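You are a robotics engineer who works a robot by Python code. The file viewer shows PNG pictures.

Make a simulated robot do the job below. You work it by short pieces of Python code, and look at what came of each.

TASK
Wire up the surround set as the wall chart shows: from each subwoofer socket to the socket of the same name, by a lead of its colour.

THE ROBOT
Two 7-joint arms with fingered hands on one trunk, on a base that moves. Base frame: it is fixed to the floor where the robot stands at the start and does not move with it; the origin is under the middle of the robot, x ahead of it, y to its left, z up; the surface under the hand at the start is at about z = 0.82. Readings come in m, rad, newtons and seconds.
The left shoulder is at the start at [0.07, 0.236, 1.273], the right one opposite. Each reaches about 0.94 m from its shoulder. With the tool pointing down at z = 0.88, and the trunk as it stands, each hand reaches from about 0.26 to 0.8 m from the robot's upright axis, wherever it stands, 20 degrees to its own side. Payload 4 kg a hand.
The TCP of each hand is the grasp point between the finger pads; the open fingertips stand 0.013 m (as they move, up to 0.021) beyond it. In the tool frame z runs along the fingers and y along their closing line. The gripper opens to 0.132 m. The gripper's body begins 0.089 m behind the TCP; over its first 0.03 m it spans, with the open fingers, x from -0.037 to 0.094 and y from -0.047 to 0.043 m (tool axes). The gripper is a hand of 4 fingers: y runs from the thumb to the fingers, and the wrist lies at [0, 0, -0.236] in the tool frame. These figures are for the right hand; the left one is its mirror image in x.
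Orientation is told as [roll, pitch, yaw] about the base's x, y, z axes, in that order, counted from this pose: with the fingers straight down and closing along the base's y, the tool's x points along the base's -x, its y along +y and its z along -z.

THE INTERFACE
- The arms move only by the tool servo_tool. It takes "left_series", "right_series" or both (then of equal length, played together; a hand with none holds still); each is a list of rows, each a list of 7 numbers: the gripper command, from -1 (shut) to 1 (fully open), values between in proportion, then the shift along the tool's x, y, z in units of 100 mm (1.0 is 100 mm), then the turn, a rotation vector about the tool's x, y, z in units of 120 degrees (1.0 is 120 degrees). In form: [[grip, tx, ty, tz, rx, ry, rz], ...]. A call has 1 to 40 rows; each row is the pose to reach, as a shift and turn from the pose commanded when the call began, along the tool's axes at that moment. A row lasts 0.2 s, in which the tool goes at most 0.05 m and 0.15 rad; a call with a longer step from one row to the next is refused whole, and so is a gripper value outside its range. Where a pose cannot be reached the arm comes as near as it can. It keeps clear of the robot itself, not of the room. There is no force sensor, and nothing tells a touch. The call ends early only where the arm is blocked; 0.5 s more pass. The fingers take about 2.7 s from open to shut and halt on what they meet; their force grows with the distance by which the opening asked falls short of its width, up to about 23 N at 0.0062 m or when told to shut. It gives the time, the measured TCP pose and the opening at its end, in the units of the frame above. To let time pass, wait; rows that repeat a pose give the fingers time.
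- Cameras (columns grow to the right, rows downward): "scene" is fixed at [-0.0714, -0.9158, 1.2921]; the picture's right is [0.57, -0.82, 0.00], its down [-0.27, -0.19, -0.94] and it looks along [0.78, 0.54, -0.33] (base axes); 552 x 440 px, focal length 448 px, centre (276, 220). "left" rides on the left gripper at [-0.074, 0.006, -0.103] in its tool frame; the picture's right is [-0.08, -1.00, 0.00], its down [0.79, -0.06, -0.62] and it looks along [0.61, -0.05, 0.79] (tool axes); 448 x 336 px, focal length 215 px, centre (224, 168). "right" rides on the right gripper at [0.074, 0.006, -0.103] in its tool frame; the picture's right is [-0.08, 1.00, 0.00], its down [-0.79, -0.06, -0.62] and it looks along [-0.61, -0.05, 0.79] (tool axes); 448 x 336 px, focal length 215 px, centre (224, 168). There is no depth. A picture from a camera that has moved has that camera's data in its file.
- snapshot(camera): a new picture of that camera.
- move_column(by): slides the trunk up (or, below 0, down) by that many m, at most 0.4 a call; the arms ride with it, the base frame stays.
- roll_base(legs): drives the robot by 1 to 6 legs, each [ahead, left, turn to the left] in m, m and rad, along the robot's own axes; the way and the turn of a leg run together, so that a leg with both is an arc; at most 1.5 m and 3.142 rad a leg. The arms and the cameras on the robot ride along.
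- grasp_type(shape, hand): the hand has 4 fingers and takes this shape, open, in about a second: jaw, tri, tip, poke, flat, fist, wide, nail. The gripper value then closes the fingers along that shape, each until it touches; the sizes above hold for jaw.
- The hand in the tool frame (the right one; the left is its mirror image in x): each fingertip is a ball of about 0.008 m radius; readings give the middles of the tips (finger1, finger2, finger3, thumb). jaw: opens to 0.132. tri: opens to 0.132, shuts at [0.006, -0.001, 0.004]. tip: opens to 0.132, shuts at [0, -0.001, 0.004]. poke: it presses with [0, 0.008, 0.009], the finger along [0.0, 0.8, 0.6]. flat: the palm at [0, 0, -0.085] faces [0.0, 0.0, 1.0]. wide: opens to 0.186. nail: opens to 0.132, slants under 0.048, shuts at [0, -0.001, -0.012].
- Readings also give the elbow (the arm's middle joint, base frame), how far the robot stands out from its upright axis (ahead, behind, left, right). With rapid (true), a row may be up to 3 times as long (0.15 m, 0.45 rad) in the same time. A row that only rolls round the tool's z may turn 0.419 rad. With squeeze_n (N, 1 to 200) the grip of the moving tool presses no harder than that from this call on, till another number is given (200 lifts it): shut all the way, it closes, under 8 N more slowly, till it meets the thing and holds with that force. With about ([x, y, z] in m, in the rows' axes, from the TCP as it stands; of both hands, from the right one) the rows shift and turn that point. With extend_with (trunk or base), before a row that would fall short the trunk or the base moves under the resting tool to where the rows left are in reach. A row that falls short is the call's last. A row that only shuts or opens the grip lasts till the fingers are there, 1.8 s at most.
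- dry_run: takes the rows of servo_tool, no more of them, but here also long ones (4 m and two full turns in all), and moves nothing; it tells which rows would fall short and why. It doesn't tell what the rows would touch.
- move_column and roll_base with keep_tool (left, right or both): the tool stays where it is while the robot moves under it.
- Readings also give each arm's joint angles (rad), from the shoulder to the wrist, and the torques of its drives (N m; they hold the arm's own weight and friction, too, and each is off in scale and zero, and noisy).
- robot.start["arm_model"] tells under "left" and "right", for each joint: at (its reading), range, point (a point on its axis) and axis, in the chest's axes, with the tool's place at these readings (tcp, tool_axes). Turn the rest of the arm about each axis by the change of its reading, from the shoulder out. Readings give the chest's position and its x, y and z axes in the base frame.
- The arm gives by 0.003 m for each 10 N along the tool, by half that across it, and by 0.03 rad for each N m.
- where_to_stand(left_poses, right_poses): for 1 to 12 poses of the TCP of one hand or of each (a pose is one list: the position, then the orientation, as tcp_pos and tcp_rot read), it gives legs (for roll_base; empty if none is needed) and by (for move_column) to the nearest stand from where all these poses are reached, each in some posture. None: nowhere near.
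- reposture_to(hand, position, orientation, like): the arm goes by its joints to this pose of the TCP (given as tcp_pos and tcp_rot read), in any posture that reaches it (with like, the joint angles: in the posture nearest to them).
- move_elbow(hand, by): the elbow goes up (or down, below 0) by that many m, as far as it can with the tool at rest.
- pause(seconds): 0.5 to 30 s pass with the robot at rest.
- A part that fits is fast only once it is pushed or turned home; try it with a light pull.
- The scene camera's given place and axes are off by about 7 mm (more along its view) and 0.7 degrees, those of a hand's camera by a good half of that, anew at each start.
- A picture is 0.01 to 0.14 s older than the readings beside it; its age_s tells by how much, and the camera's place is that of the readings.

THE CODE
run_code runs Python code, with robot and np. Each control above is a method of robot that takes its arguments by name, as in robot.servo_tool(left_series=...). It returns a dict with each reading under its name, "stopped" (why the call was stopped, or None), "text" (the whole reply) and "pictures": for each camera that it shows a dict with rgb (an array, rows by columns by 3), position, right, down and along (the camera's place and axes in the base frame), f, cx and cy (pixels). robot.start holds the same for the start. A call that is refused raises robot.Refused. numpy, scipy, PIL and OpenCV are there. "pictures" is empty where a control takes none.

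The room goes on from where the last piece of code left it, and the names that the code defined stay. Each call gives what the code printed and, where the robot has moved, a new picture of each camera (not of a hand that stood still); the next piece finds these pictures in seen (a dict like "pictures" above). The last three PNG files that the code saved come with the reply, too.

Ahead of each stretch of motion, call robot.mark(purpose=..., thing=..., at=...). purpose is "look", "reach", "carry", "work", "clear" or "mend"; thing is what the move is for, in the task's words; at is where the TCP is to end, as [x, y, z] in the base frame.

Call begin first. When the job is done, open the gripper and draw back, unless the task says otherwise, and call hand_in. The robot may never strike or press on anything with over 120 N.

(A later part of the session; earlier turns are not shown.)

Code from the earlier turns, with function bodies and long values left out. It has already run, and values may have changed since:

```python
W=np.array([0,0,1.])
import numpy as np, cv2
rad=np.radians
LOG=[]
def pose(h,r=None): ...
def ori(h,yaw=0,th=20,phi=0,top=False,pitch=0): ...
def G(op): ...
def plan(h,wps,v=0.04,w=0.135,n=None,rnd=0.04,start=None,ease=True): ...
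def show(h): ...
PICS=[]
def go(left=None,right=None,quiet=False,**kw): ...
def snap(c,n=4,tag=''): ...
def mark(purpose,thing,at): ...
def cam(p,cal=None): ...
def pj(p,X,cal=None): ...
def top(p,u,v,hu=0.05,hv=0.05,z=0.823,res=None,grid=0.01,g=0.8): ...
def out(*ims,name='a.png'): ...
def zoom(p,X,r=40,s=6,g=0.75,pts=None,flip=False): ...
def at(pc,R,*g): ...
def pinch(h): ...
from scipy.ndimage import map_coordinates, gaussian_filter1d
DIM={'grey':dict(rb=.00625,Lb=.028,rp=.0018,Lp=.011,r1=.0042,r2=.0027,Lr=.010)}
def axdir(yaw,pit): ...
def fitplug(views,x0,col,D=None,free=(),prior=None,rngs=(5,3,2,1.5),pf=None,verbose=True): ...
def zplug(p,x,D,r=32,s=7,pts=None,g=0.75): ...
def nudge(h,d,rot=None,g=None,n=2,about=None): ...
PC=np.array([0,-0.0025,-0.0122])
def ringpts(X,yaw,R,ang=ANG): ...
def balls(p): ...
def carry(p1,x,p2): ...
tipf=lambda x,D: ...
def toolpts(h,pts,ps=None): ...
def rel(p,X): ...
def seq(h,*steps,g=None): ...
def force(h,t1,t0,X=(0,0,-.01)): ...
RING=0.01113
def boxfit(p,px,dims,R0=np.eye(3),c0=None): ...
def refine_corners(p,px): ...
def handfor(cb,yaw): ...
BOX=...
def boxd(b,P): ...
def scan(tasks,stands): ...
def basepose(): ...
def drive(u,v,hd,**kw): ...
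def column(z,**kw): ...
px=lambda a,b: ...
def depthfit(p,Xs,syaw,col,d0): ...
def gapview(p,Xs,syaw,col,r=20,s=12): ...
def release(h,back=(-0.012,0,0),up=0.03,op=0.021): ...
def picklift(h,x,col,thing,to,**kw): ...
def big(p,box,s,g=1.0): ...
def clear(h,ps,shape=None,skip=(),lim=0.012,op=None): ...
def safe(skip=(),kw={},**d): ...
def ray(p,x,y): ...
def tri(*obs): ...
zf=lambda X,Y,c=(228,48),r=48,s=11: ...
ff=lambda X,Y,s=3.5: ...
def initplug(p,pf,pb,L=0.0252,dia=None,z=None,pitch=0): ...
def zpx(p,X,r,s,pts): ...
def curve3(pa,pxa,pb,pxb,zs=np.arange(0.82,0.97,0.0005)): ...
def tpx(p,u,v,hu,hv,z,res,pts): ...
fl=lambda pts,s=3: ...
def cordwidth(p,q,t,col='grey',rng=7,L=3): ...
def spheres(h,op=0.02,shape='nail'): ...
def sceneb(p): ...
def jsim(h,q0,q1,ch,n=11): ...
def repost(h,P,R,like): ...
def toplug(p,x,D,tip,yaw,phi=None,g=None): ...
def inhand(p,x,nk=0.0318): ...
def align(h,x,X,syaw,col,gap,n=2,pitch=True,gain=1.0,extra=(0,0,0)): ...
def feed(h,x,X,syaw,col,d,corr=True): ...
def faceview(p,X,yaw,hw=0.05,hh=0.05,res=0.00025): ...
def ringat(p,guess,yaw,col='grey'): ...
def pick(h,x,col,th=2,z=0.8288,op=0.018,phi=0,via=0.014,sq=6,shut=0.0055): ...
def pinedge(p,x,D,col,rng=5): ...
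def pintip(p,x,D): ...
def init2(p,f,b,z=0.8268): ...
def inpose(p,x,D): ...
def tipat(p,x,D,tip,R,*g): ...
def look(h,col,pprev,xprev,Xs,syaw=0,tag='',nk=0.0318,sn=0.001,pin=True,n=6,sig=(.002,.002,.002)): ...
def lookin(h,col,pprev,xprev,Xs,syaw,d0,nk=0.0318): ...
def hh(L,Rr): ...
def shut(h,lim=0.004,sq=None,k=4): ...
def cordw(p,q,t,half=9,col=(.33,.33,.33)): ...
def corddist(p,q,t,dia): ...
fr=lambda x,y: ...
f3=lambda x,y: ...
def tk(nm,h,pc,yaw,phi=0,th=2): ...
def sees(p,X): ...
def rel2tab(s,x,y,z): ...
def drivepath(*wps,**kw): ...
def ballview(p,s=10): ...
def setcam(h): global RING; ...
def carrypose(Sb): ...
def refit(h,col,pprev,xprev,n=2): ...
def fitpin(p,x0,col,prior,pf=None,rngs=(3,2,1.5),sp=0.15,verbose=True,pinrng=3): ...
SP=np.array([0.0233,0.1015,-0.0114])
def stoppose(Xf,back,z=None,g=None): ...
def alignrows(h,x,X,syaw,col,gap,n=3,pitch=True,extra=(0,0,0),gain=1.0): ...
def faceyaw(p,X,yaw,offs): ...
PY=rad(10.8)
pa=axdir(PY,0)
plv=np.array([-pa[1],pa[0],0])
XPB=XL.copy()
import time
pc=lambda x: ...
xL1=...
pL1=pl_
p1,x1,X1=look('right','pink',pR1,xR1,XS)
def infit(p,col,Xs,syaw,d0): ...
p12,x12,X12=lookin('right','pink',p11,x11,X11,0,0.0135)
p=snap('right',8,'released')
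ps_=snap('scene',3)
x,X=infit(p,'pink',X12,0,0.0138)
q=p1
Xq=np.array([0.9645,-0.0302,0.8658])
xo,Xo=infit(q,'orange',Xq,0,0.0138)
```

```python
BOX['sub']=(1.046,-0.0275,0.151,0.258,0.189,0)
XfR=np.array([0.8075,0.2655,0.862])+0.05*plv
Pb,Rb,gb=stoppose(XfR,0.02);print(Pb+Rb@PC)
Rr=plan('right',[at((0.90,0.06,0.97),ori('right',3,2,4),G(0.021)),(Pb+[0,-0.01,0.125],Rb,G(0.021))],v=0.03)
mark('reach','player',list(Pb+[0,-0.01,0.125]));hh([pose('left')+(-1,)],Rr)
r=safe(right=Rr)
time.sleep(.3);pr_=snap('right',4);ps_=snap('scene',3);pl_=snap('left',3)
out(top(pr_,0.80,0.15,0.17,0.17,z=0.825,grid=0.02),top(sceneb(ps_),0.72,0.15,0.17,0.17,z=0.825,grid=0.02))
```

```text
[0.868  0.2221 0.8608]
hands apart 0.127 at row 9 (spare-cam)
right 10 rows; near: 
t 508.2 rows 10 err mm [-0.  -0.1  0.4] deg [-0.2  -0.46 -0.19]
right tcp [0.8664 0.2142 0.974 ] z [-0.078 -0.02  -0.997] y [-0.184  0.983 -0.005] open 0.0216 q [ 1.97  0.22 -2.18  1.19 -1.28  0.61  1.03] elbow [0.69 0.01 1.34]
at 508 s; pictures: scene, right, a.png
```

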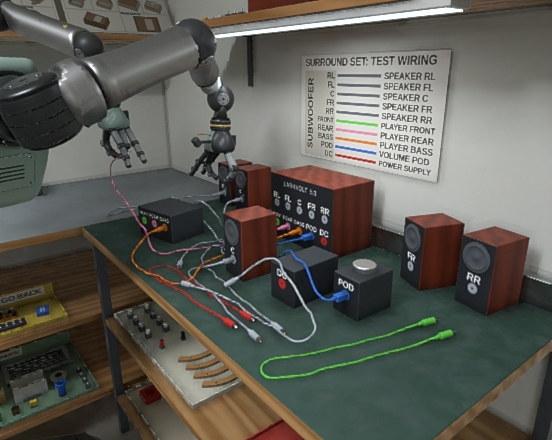

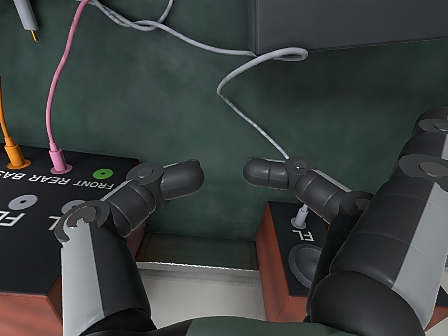

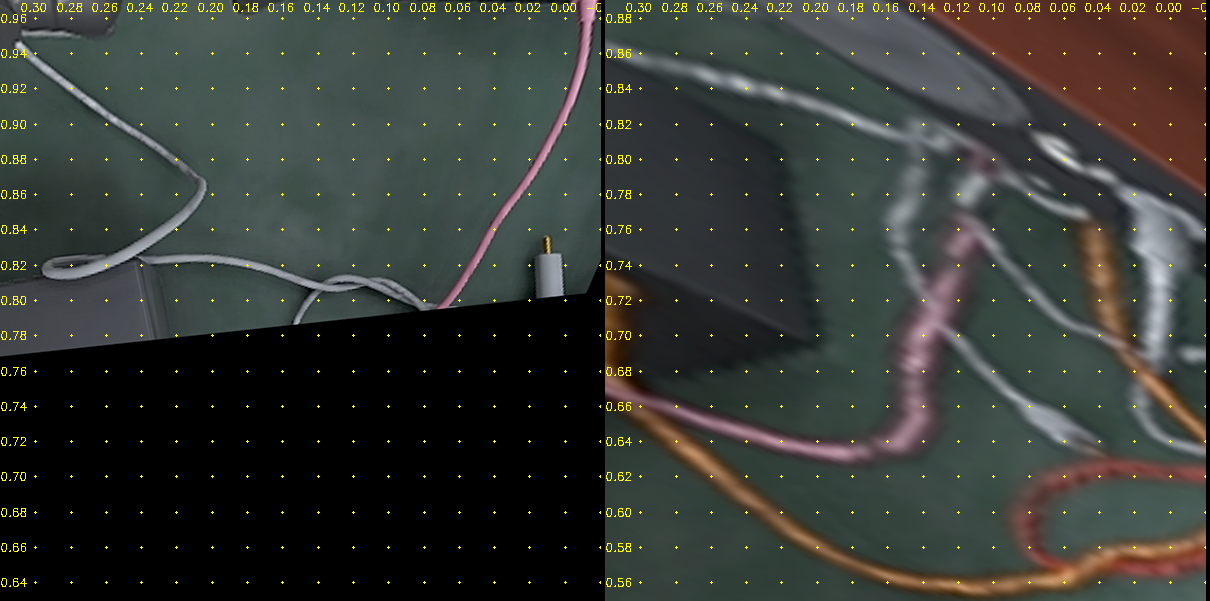

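```python
setcam('left');pl_=snap('left',6)
xc=carry(pL1,xL1,pl_);neck=xc[:3]-axdir(*xc[3:5])*0.0318
xL2=fitpin(pl_,xc,'pink',[.006,.006,.006,.15,.2],pf=lambda x:(x[:3]-axdir(*x[3:5])*0.0318-neck)/0.0015,rngs=(5,3,2,1.5),pinrng=4);pL2=pl_
print('in hand',*inhand(pL2,xL2))
XPR=XPB+0.05*plv;XPR[2]=0.8655;print(XPR,ringat(pl_,XPR,PY,'pink'))
out(zplug(pL2,xL2,DIM['pink'],36,7),zoom(pl_,XPR,30,8,pts=ringpts(XPR,PY,0.011)),big(pl_,(0,0,448,336),1.5,0.7))
```

```text
plug front [0.6688 0.4088 1.0583] yaw,pitch [15.7 14. ] sd mm [0.79 0.29 0.55] [0.5 0.8] n [71] mad [0.13] {}
  body only: pitch 10.3 z 1.0574; pin edge strength 24
in hand [ 1.9 -3.1 -7.5] [ -0.5 -12.1]
[0.6815 0.2871 0.8655] [0.6836 0.2883 0.8659]
at 508 s; pictures: a.png
```

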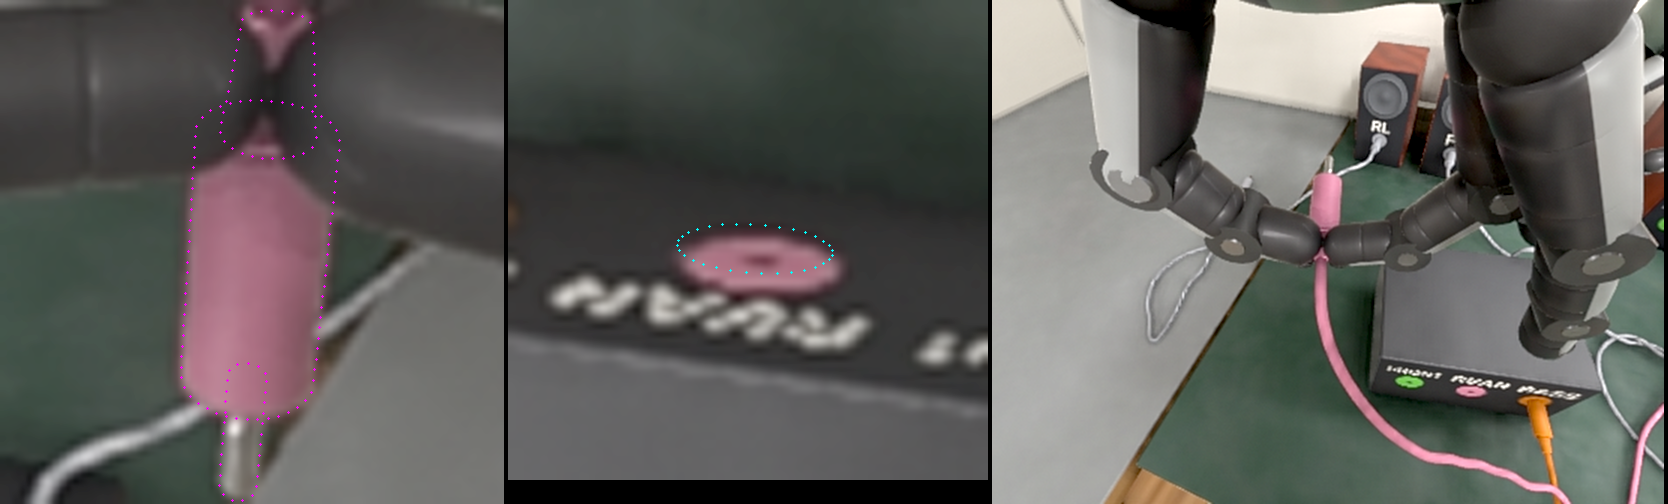

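```python
XPR=np.array([0.6830,0.2880,0.8655])
xe=xL2.copy();nk_=xe[:3]-axdir(*xe[3:5])*0.0318;xe[4]-=rad(6);xe[:3]=nk_+axdir(*xe[3:5])*0.0318
Pt,Rt=toplug(pL2,xe,DIM['pink'],XPR-pa*0.017-[0,0,0.004],np.degrees(PY),phi=10);print(Pt+Rt@PC,Rt[:,2])
L=plan('left',[(Pt-pa*0.022+plv*0.05+[0,0,0.075],Rt,-1.0),(Pt-pa*0.012+[0,0,0.012],Rt,-1.0),(Pt,Rt,-1.0)],v=0.025,rnd=0.03)
Pb2,Rb,gb=stoppose(XfR,0.005)
Rr=plan('right',[(Pb+[0,0,0.02],Rb,G(0.021)),(Pb2,Rb,G(0.021))],n=len(L));hh(L,Rr)
mark('carry','pink lead to player REAR',list(Pt))
r=safe(left=L,right=Rr)
p1,x1,X1=look('left','pink',pL2,xL2,XPR,syaw=PY)
pr_=snap('right',3)
out(zplug(p1,x1,DIM['pink'],45,8,pts=ringpts(X1,PY,RING)),big(pr_,(0,0,448,336),2,0.7))
```

```text
[0.6199 0.2762 0.8664] [-0.0723 -0.1896 -0.9792]
hands apart 0.106 at row 11 (spare-cam)
left 12 rows; near: 
right 12 rows; near: player-spare 3mm@11
t 511.1 rows 12 err mm [-1.6  0.3 -0.4] deg [-0.08 -0.04 -0.39]
left tcp [0.6178 0.2718 0.8545] z [-0.073 -0.19  -0.979] y [ 0.169 -0.97   0.176] open 0.0001 q [ 1.87  0.2  -2.13  1.93 -0.83  0.21  1.56] elbow [0.52 0.55 1.31]
t 511.1 rows 12 err mm [-0.1 -0.3 -0.9] deg [-0.04  0.21  0.24]
right tcp [0.8517 0.2212 0.8477] z [-0.089 -0.017 -0.996] y [-0.192  0.981  0.   ] open 0.0217 q [ 1.76  0.22 -2.19  1.2  -1.12  0.45  1.12] elbow [0.71 0.01 1.27]
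plug front [0.6514 0.2819 0.8639] yaw,pitch [11.4  5.8] sd mm [0.6  0.11 0.53] [0.5 0.7] n [72] mad [0.09] {}
  body only: pitch 7.4 z 0.8644; pin edge strength 21
ring [0.6822 0.2874 0.8665] yaw 10.8 sd mm [0.42 0.07 0.31] n 72 mad 0.06
tip-socket mm (along,left,up) [-17.3   0.6  -1.2] yaw err 0.6 in hand [ 2.5 -2.2 -7. ] [ -0.5 -12. ]
at 511 s; pictures: scene, right, left, a.png
```

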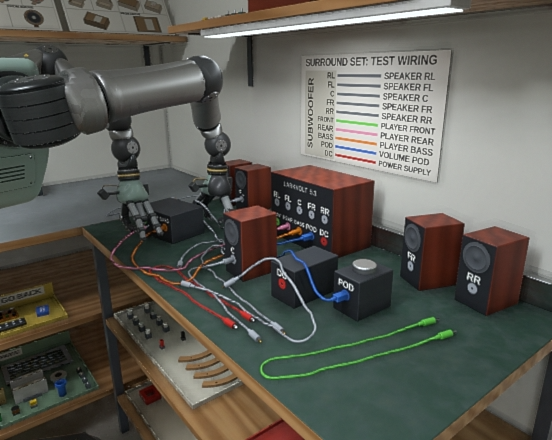

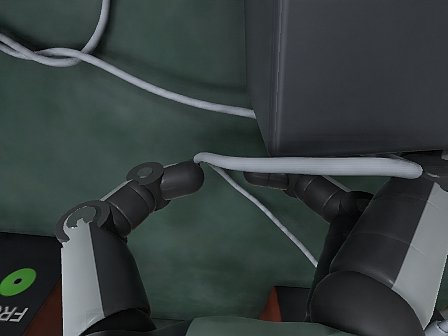

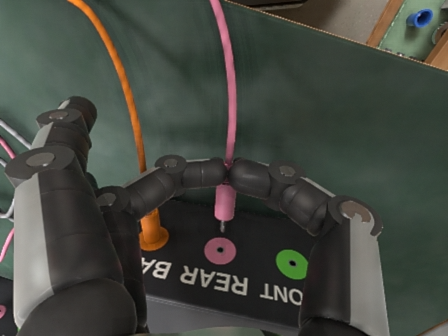

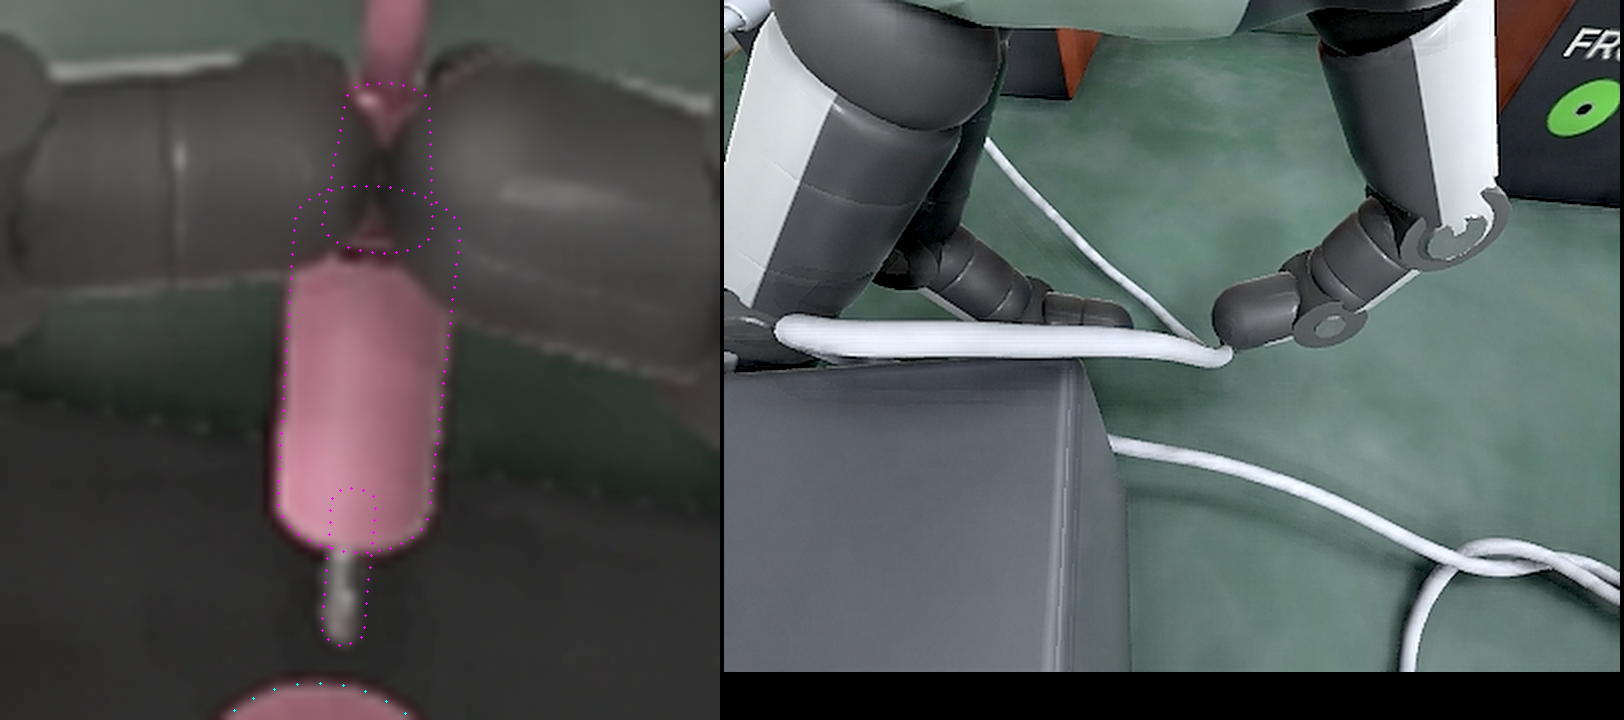

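```python
def holeoff(p,X,yaw):
    "offset (left, up) in mm of the dark hole's middle from the ring's fitted middle"
    a=axdir(yaw,0);l=np.array([-a[1],a[0],0]);s=np.linspace(-.005,.005,51);Pp=X+s[None,:,None]*l+s[:,None,None]*W;q=pj(p,Pp)
    I=map_coordinates(p['rgb'].astype(float)@[.3,.59,.11],[q[...,1],q[...,0]],order=1);w=np.maximum(0.5*(np.median(I)+I.min())-I,0)
    return np.array([(w*s[None,:]).sum(),(w*s[:,None]).sum()])/w.sum()*1e3
print(holeoff(p1,X1,PY))
mark('work','pink plug into player REAR',list(X1-pa*0.035-[0,0,0.012]))
t=tipf(x1,DIM['pink']);d=X1-pa*0.004-t+[0,0,-0.0005];rot=plv*2.5+W*(-0.6)
r=go(left=nudge('left',d,rot,n=3,about=t),quiet=True)
p2,x2,X2=look('left','pink',p1,x1,X1,syaw=PY,pin=False);print(holeoff(p2,X2,PY))
print(pose('left')[1][:,2],pinch('left'))
out(zplug(p2,x2,DIM['pink'],40,9,pts=ringpts(X2,PY,RING)),zoom(p2,X2,16,20,g=.6))
```

```text
[ 0.0597 -0.2049]
plug front [0.6635 0.2859 0.866 ] yaw,pitch [11.1  4.1] sd mm [0.71 0.11 0.87] [0.6 2.5] n [70] mad [0.1] {}
ring [0.6814 0.2889 0.8669] yaw 10.8 sd mm [0.39 0.06 0.34] n 65 mad 0.05
tip-socket mm (along,left,up) [-4.2  0.5  0.1] yaw err 0.3 in hand [-0.  -2.6 -8.1] [ -0.5 -12.6]
[-0.0029 -0.2736]
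[-0.1131 -0.1938 -0.9745] [0.6328 0.2806 0.8678]
at 512 s; pictures: scene, left, a.png
```

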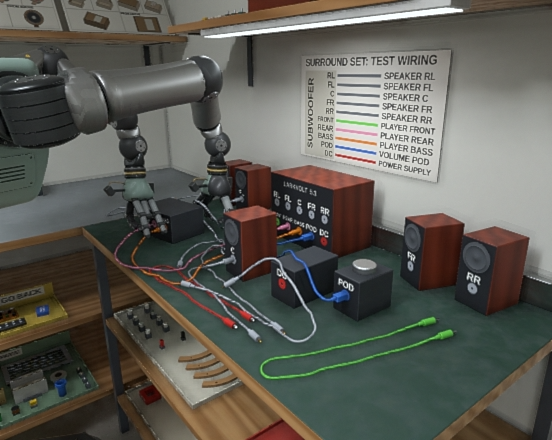

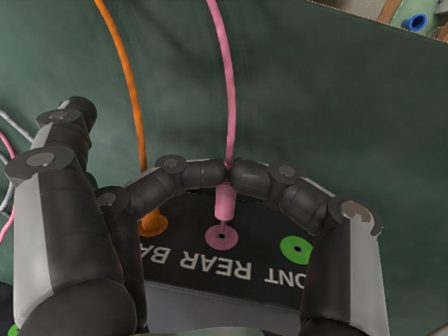

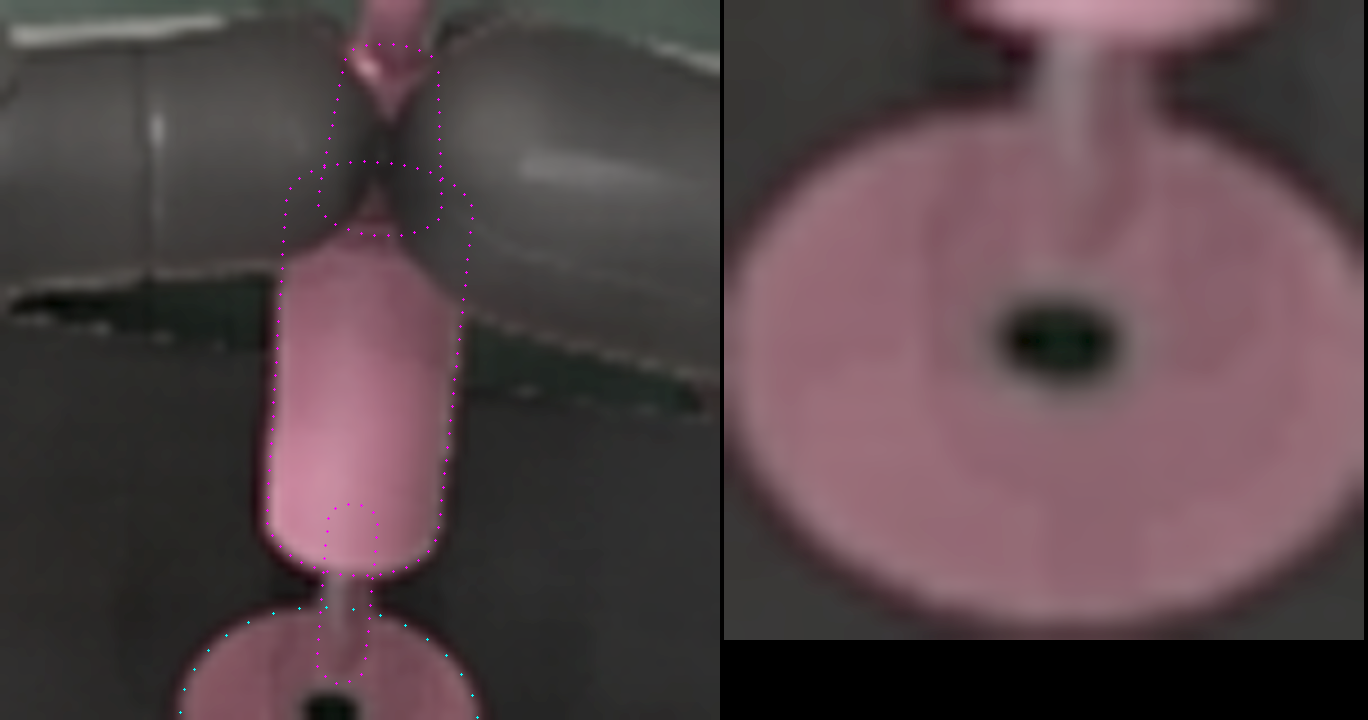

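```python
T0=LOG[-1]
L=seq('left',pa*0.004-plv*0.0005+[0,0,-0.0003],pa*0.009-plv*0.0005+[0,0,0.0]);Rr=seq('right',-pa*0.002,-pa*0.004)
r=go(left=L,right=Rr,quiet=True)
p4,x4,X4=lookin('left','pink',p2,x2,X2,PY,0.0045);force('right',LOG[-1],T0,SP)
print(pose('left')[1][:,2],pinch('left'))
out(zplug(p4,x4,DIM['pink'],40,9,pts=ringpts(X4,PY,RING)),zoom(p4,X4,16,20,g=.6))
```

```text
depth 3.1 yaw err 1.4 pitch 4.3 in hand [ 2.1 -1.9 -8.3] [ -1.5 -13. ] socket [0.6829 0.2874 0.8673] moved [ 1.5 -1.5  0.4] open 0.0001
force on hand [-3.2  0.4  2.1] resid [-0.2  0.5 -0.1 -0.4  0.1  0.3 -0.5]
force on hand [ 1.5 -0.1 -0.6] resid [-1.5  0.1  1.5 -1.1 -1.1  0.8  1.3]
[-0.1131 -0.1938 -0.9745] [0.6396 0.2793 0.8682]
at 513 s; pictures: scene, right, left, a.png
```

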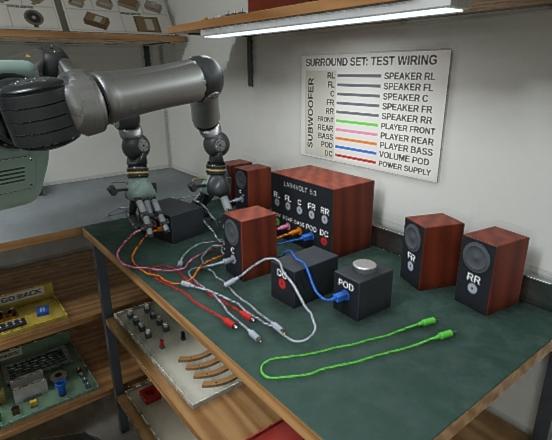

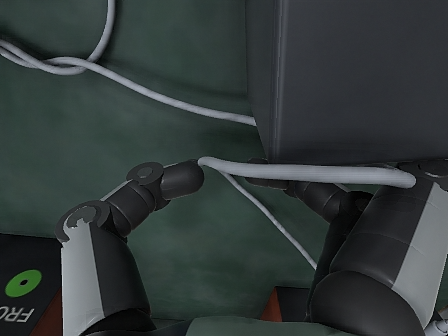

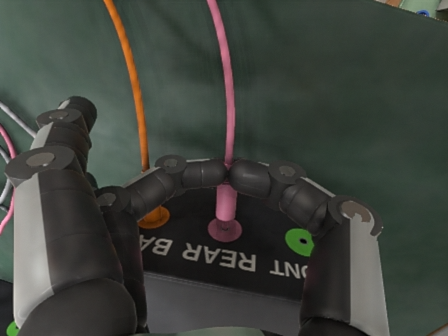

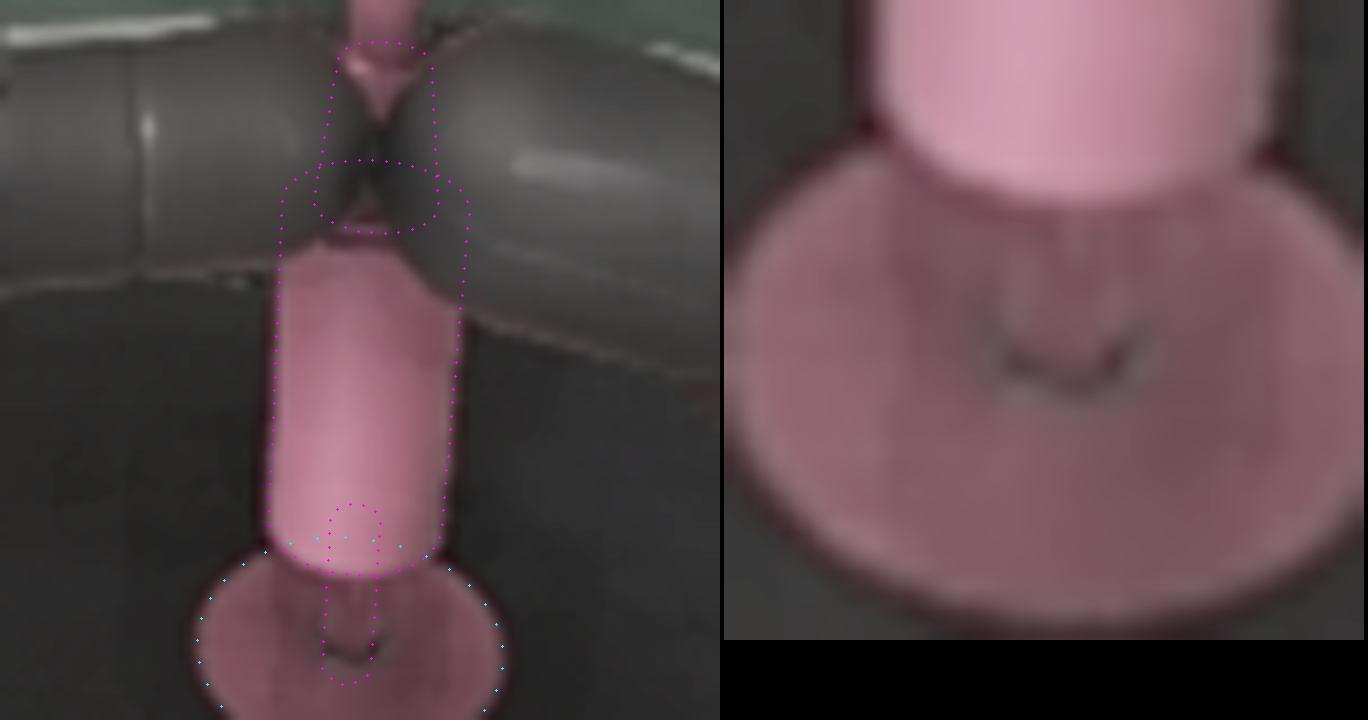

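```python
nk_=x4[:3]-axdir(*x4[3:5])*0.0318
r=go(left=nudge('left',pa*0.005+plv*0.001+[0,0,0.0028],-plv*6.0,n=3,about=nk_),quiet=True)
p5,x5,X5=lookin('left','pink',p4,x4,X4,PY,0.007);force('right',LOG[-1],T0,SP)
print(pose('left')[1][:,2],pinch('left'));infit(p5,'pink',X5,PY,0.007)
out(zplug(p5,x5,DIM['pink'],40,9,pts=ringpts(X5,PY,RING)),zoom(p5,X5,16,20,g=.6))
```

```text
depth 7.5 yaw err -0.1 pitch 1.6 in hand [ 2.3 -2.4 -8.9] [-1.7 -4.9] socket [0.6825 0.288  0.8678] moved [-0.4  0.6  0.5] open 0.0001
force on hand [-5.4 -0.8 -0.2] resid [-0.3  0.9 -0.  -0.6  0.2  0.4  0. ]
force on hand [ 1.9 -0.6 -0.1] resid [-0.1  0.4  0.6  0.5 -0.1 -0.3  0.1]
[-0.0243 -0.1755 -0.9842] [0.6426 0.2812 0.8701]
364 depth 7.5 yaw -0.1 pitch 1.6 ring [0.6825 0.288  0.8678] pinch-ring [-39.2   1.    3.3] hand yaw 8.3
at 514 s; pictures: scene, left, a.png
```

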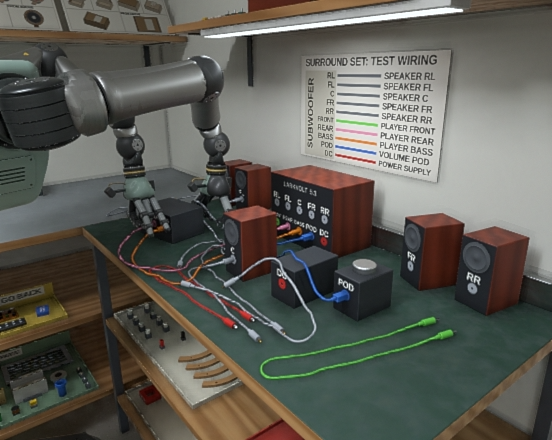

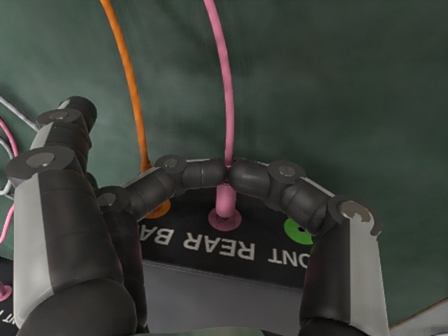

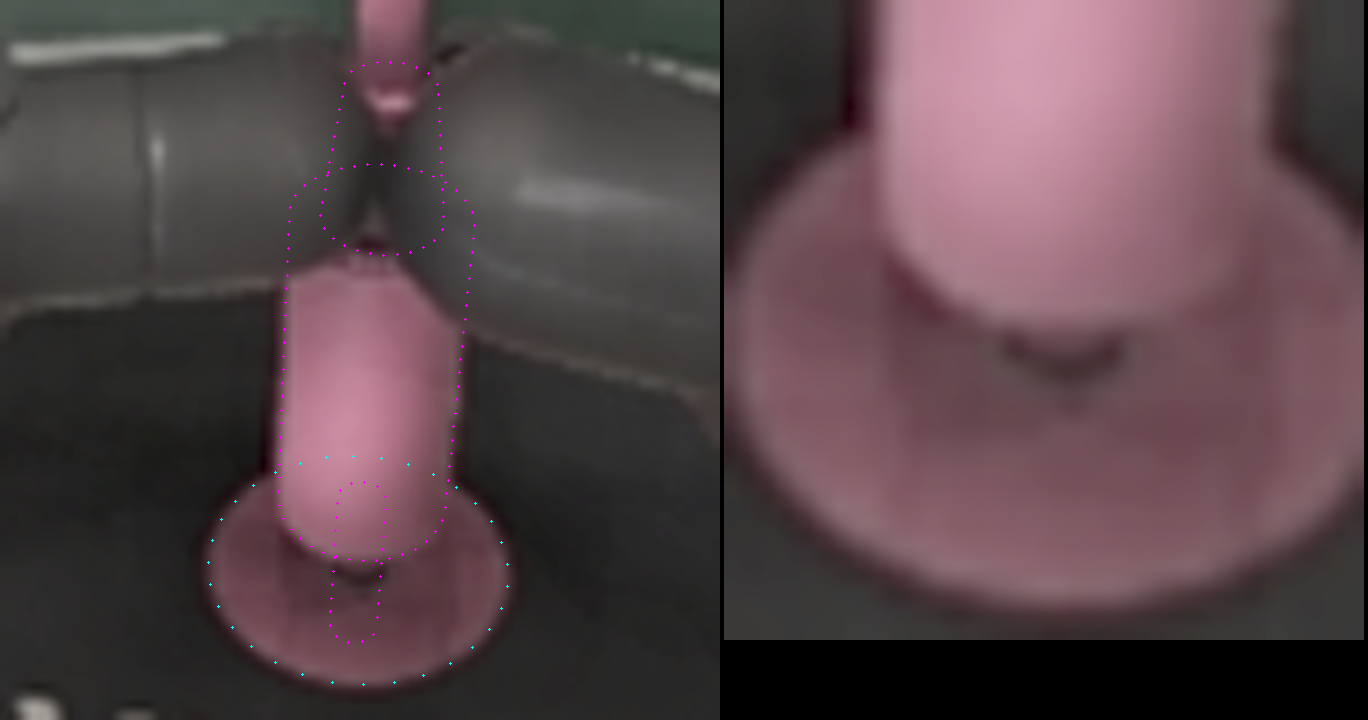

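```python
nk_=x5[:3]-axdir(*x5[3:5])*0.0318
r=go(left=nudge('left',pa*0.016+[0,0,0.0003],-plv*3.0,n=4,about=nk_),right=nudge('right',-pa*0.005,n=4),quiet=True)
p6,x6,X6=lookin('left','pink',p5,x5,X5,PY,0.013);force('right',LOG[-1],T0,SP)
print(pose('left')[1][:,2],pinch('left'));infit(p6,'pink',X6,PY,0.013)
out(zplug(p6,x6,DIM['pink'],40,9,pts=ringpts(X6,PY,RING)),zoom(p6,X6,16,20,g=.6))
```

```text
depth 14.1 yaw err 1.4 pitch 2.2 in hand [-1.9 -1.8 -8.1] [-3.6 -2.8] socket [0.6831 0.2881 0.8671] moved [ 0.6  0.  -0.7] open 0.0001
force on hand [-19.4  -1.1   4. ] resid [-0.2  0.3  0.  -0.9 -0.2  0.5 -1.2]
force on hand [10.2  0.8 -0.1] resid [-0.6 -1.6  0.8 -1.3 -1.3  0.7  1.2]
[ 0.025  -0.1693 -0.9852] [0.6539 0.2831 0.8696]
365 depth 13.8 yaw 1.4 pitch 2.4 ring [0.6831 0.2881 0.8671] pinch-ring [-31.2   0.9   3.1] hand yaw 8.1
at 515 s; pictures: scene, left, a.png
```

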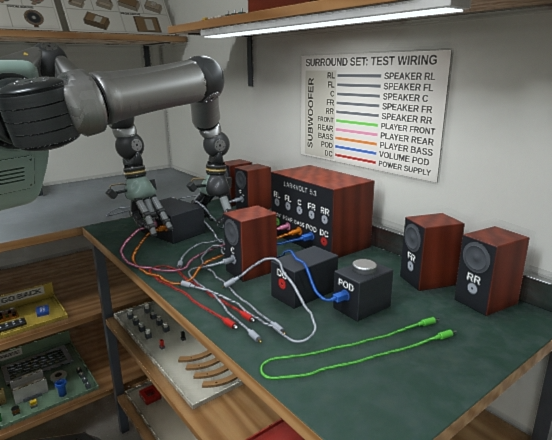

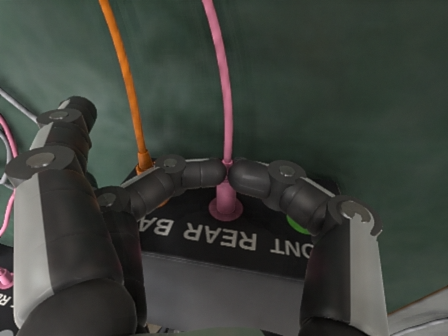

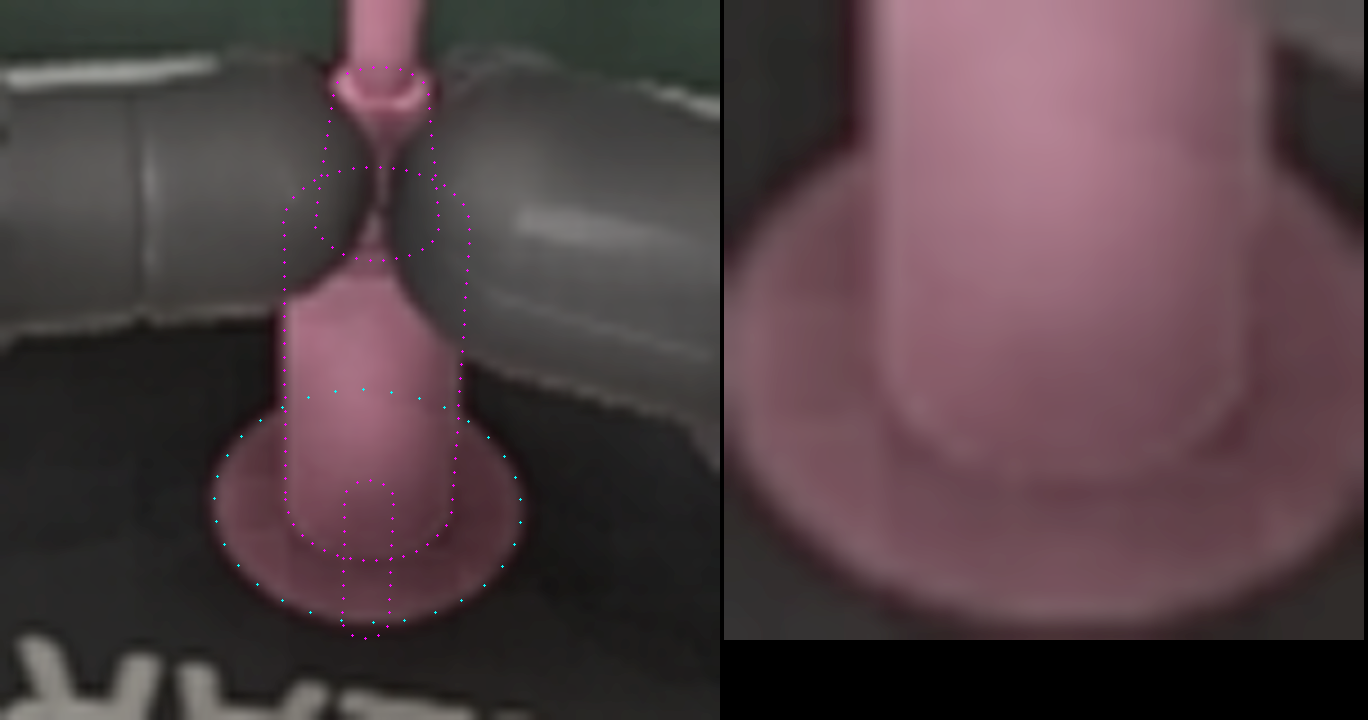

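```python
r=go(left=seq('left',-pa*0.005,-pa*0.009,-pa*0.0125),right=seq('right',pa*0.003,pa*0.006,pa*0.008),quiet=True)
p7,x7,X7=lookin('left','pink',p6,x6,X6,PY,0.0138);force('right',LOG[-1],T0,SP)
infit(p7,'pink',X7,PY,0.013);pr_=snap('right',2)
out(zplug(p7,x7,DIM['pink'],40,9,pts=ringpts(X7,PY,RING)),big(pr_,(0,0,448,336),2,0.7))
```

```text
depth 13.6 yaw err 0.6 pitch 1.1 in hand [ 2.7 -1.1 -7. ] [-2.7 -0.8] socket [0.6861 0.2884 0.8668] moved [ 3.   0.4 -0.3] open 0.0001
force on hand [4.1 1.2 1. ] resid [ 0.   0.7 -0.2  0.6  0.2 -0.2 -0. ]
force on hand [-0.1 -0.1  0.1] resid [-0.6  0.3  1.5  0.2 -0.8 -0.1  0.7]
366 depth 13.8 yaw 0.5 pitch 0.7 ring [0.6861 0.2884 0.8668] pinch-ring [-32.9   1.7   3.7] hand yaw 8.5
at 516 s; pictures: scene, right, a.png
```

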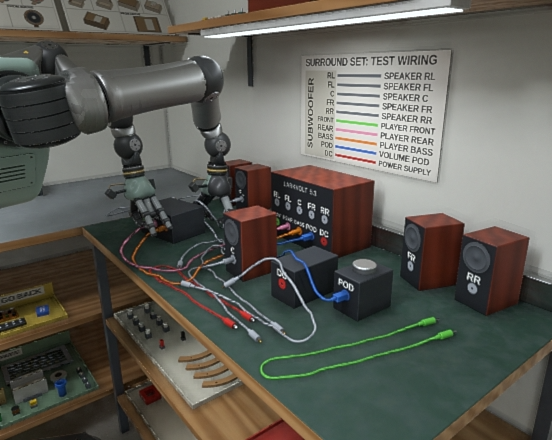

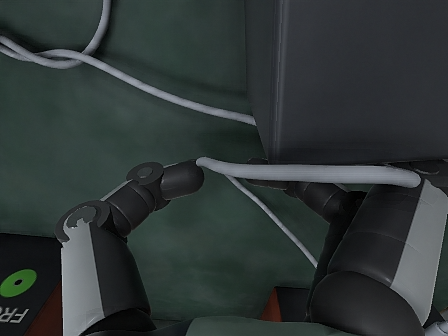

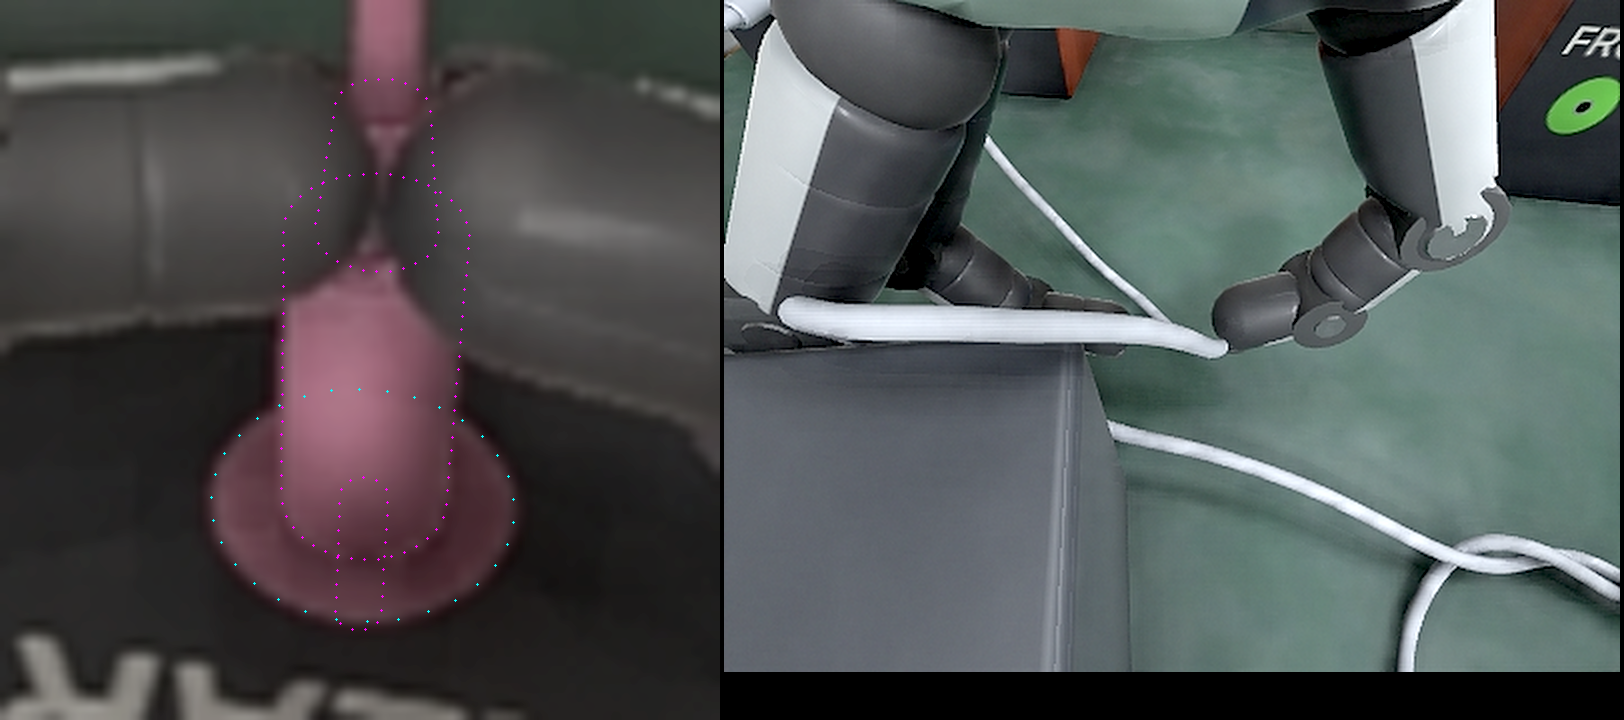

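```python
XPR=X7.copy();XPR[2]=0.8655;BOX['player']=(0.7445,0.2985,0.122,0.156,0.084,10.8)
S=basepose();g=G(0.021)
cl=rel2tab(S,0.56,0.12,1.04);cr=rel2tab(S,0.50,-0.17,1.04)
p,R=pose('left');L=[(p,R,g)]+[(a,b,g) for a,b,c in plan('left',[(p-R[:,2]*0.035-pa*0.006,R),(p+[-0.0,0.03,0.10],R),at(cl,ori('left',S[2]-3,2,0))],v=0.03,rnd=0.03)]
p,R=pose('right');Rr=[(p,R,g)]+[(a,b,g) for a,b,c in plan('right',[(p+pa*0.025+[0,0,0.004],R),(p+pa*0.03+[0,0,0.11],R),at(cr,ori('right',S[2]-3,2,0))],n=len(L)-1,rnd=0.02)]
hh(L,Rr);mark('clear','pink plug in player REAR',list(cl))
r=safe(left=L,right=Rr,skip=('player',))
time.sleep(.3);pr_=snap('right',3);ps_=snap('scene',3)
out(big(ps_,(60,120,420,400),3.5,0.8)[::-1,::-1].copy(),name='s.png')
```

```text
hands apart 0.018 at row 8 (spare-spare)
left 12 rows; near: 
right 12 rows; near: 
t 519.6 rows 12 err mm [-3.3 -1.8  0.6] deg [-0.12  0.02 -0.13]
left tcp [0.7192 0.4428 1.0284] z [ 0.033  0.007 -0.999] y [ 0.251 -0.968  0.002] open 0.0199 q [ 2.26  0.32 -2.23  1.7  -1.07  0.56  1.26] elbow [0.45 0.57 1.43]
t 519.6 rows 12 err mm [-0.1 -1.1 -0.2] deg [ 0.1  -0.16 -0.15]
right tcp [0.752  0.1539 1.0276] z [ 0.037  0.011 -0.999] y [-0.251  0.968  0.001] open 0.0217 q [ 2.24  0.57 -2.08  1.96 -1.24  0.43  1.38] elbow [ 0.65 -0.12  1.4 ]
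at 520 s; pictures: scene, right, left, s.png
```

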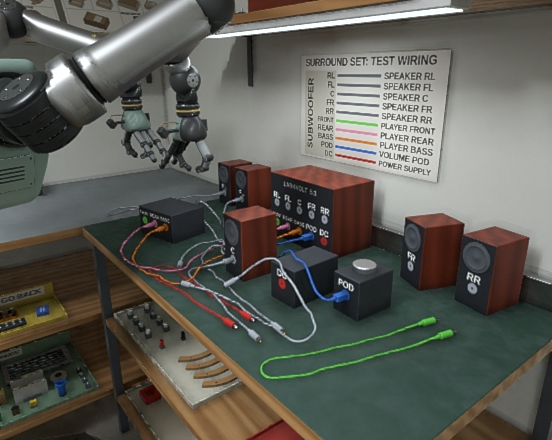

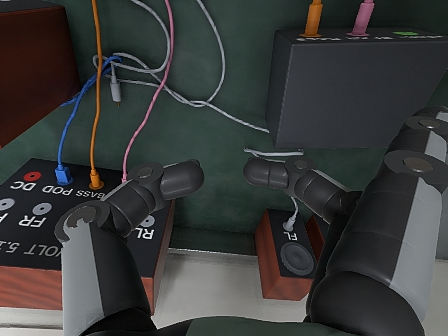

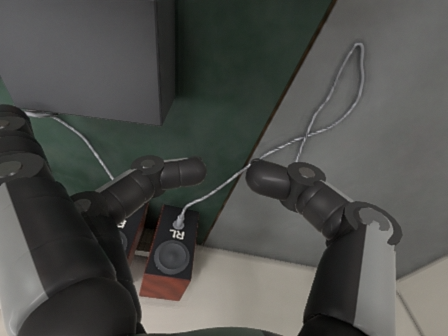

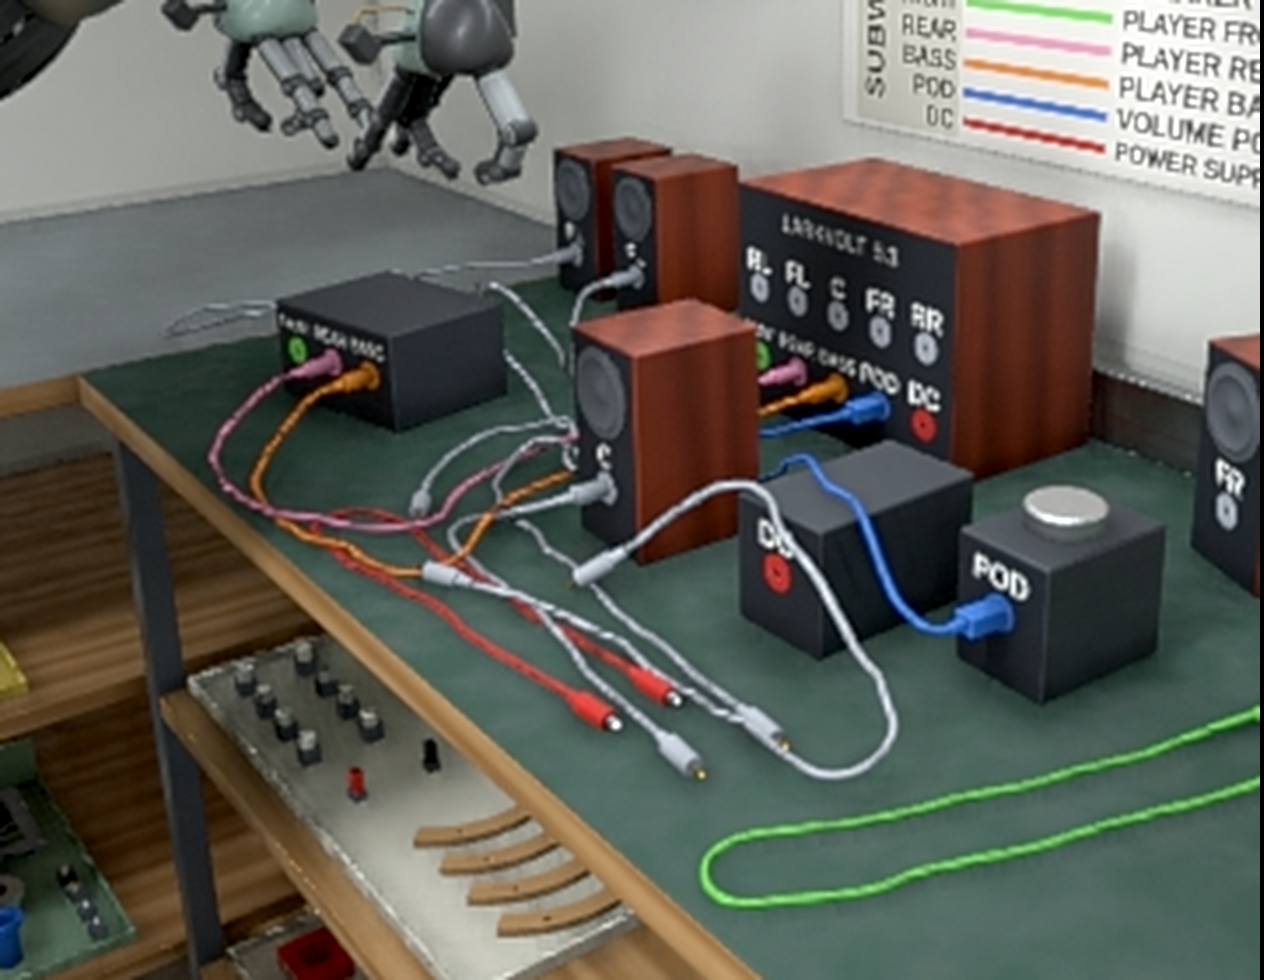

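```python
S0=(0.219,-0.396,-11.6)
mark('reach','green lead',list(rel2tab(S0,0.56,0.12,1.04)))
r=drivepath((0.205,-0.11,7),S0)
time.sleep(.3);ps_=snap('scene',3);pl_=snap('left',4);pr_=snap('right',3);show('left');show('right')
out(top(pl_,0.86,-0.49,0.09,0.09,z=0.826,grid=0.02),top(pr_,0.86,-0.49,0.09,0.09,z=0.826,grid=0.02),top(sceneb(ps_),0.86,-0.49,0.09,0.09,z=0.826,grid=0.02))
```

```text
base [  0.221  -0.407 -11.419] None t 523.6
left tcp [ 0.7925 -0.4019  1.0289] z [ 0.034 -0.009 -0.999] y [-0.255 -0.967 -0.   ] open 0.0199 q [ 2.26  0.32 -2.23  1.7  -1.07  0.56  1.26] elbow [ 0.62 -0.16  1.42]
right tcp [ 0.678  -0.67    1.0274] z [ 0.037 -0.009 -0.999] y [0.255 0.967 0.001] open 0.0217 q [ 2.24  0.57 -2.08  1.96 -1.24  0.43  1.38] elbow [ 0.46 -0.86  1.4 ]
at 524 s; pictures: scene, right, left, a.png
```

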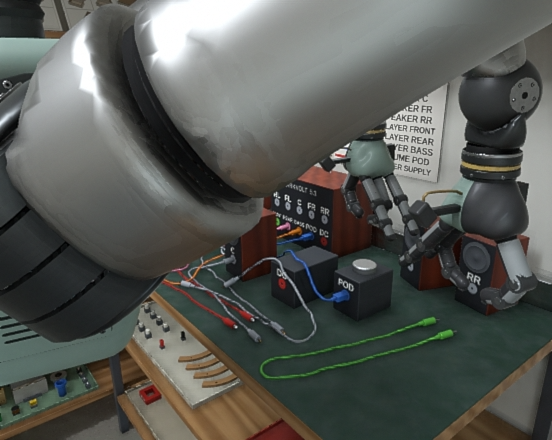

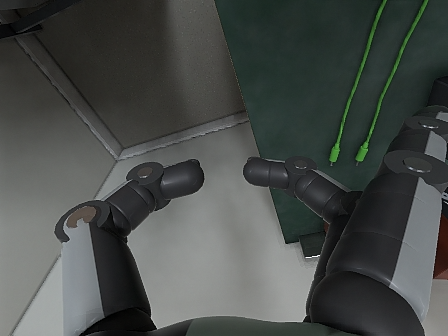

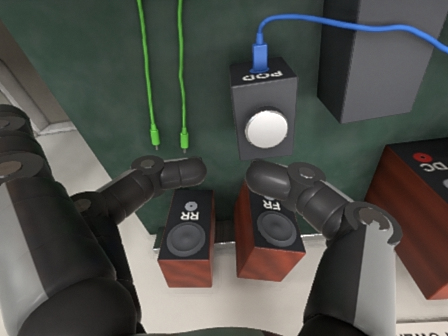

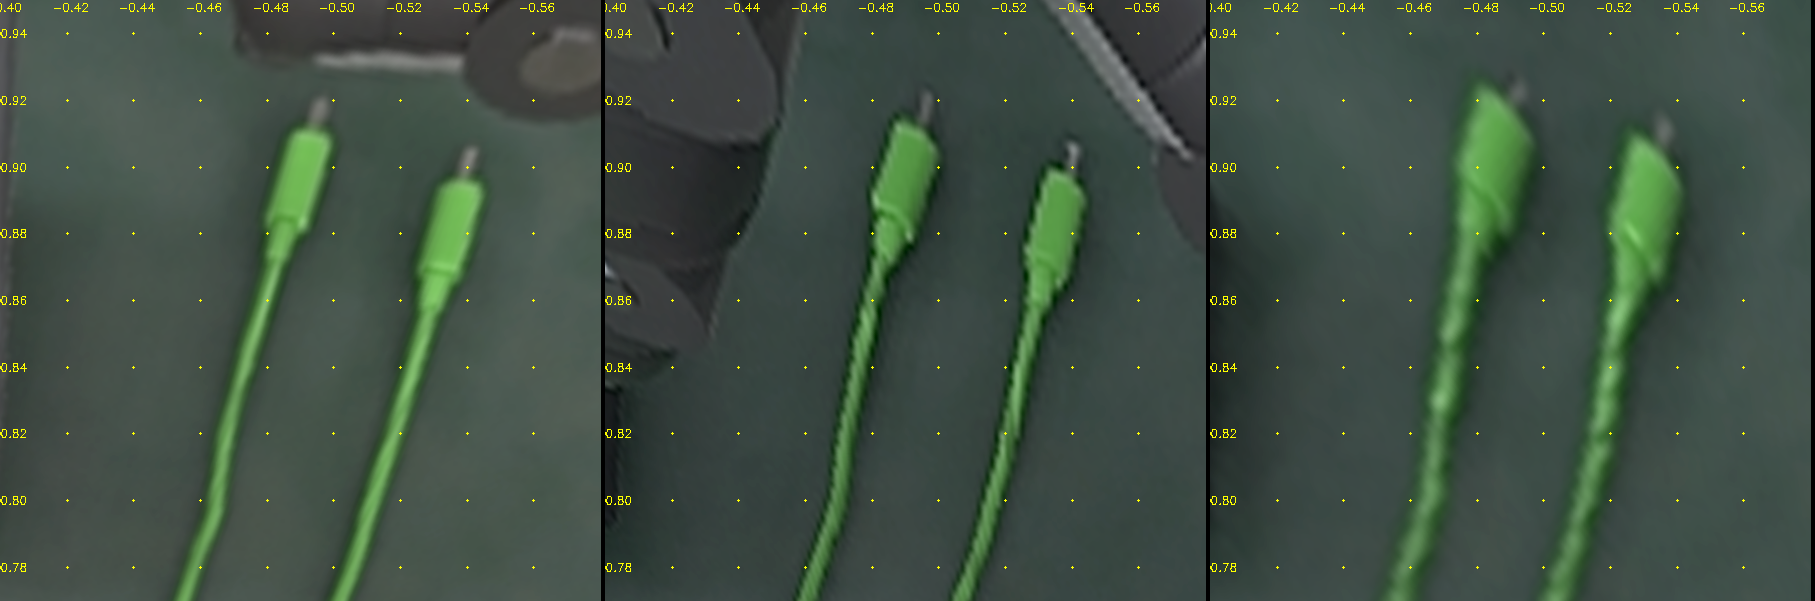

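```python
setcam('left');g=G(0.018)
xg=np.array([0.909,-0.492,0.8263,rad(-15),0]);nk_=xg[:3]-axdir(xg[3],0)*0.0318
L=plan('left',[at(nk_+[-0.01,0.004,0.12],ori('left',-15,2,0),g),at(nk_+[0,0,0.034],ori('left',-15,2,0),g)],v=0.03)
assert hh(L,[pose('right')+(-1,)])>0.03
mark('reach','green lead plug',list(nk_))
r=safe(left=L);time.sleep(.3);p=snap('left',4)
xg,_=fitplug([p],xg,'green',prior=[.006,.006,.0005,.15,.01],rngs=(6,4,2,1.5))
out(zplug(p,xg,DIM['green'],36,7))
```

```text
hands apart 0.062 at row 1 (spare-spare)
left 10 rows; near: 
t 526.2 rows 10 err mm [-0.3 -1.7 -2.6] deg [-0.   -0.01  0.22]
left tcp [ 0.8777 -0.488   0.8455] z [ 0.034 -0.009 -0.999] y [-0.255 -0.967 -0.   ] open 0.02 q [ 1.73 -0.   -2.22  0.99 -1.06  0.44  1.01] elbow [ 0.67 -0.28  1.26]
plug front [ 0.905  -0.4926  0.8267] yaw,pitch [-16.4  -0. ] sd mm [0.43 0.13 0.44] [0.3 0.6] n [94] mad [0.13] {}
at 526 s; pictures: scene, left, a.png
```

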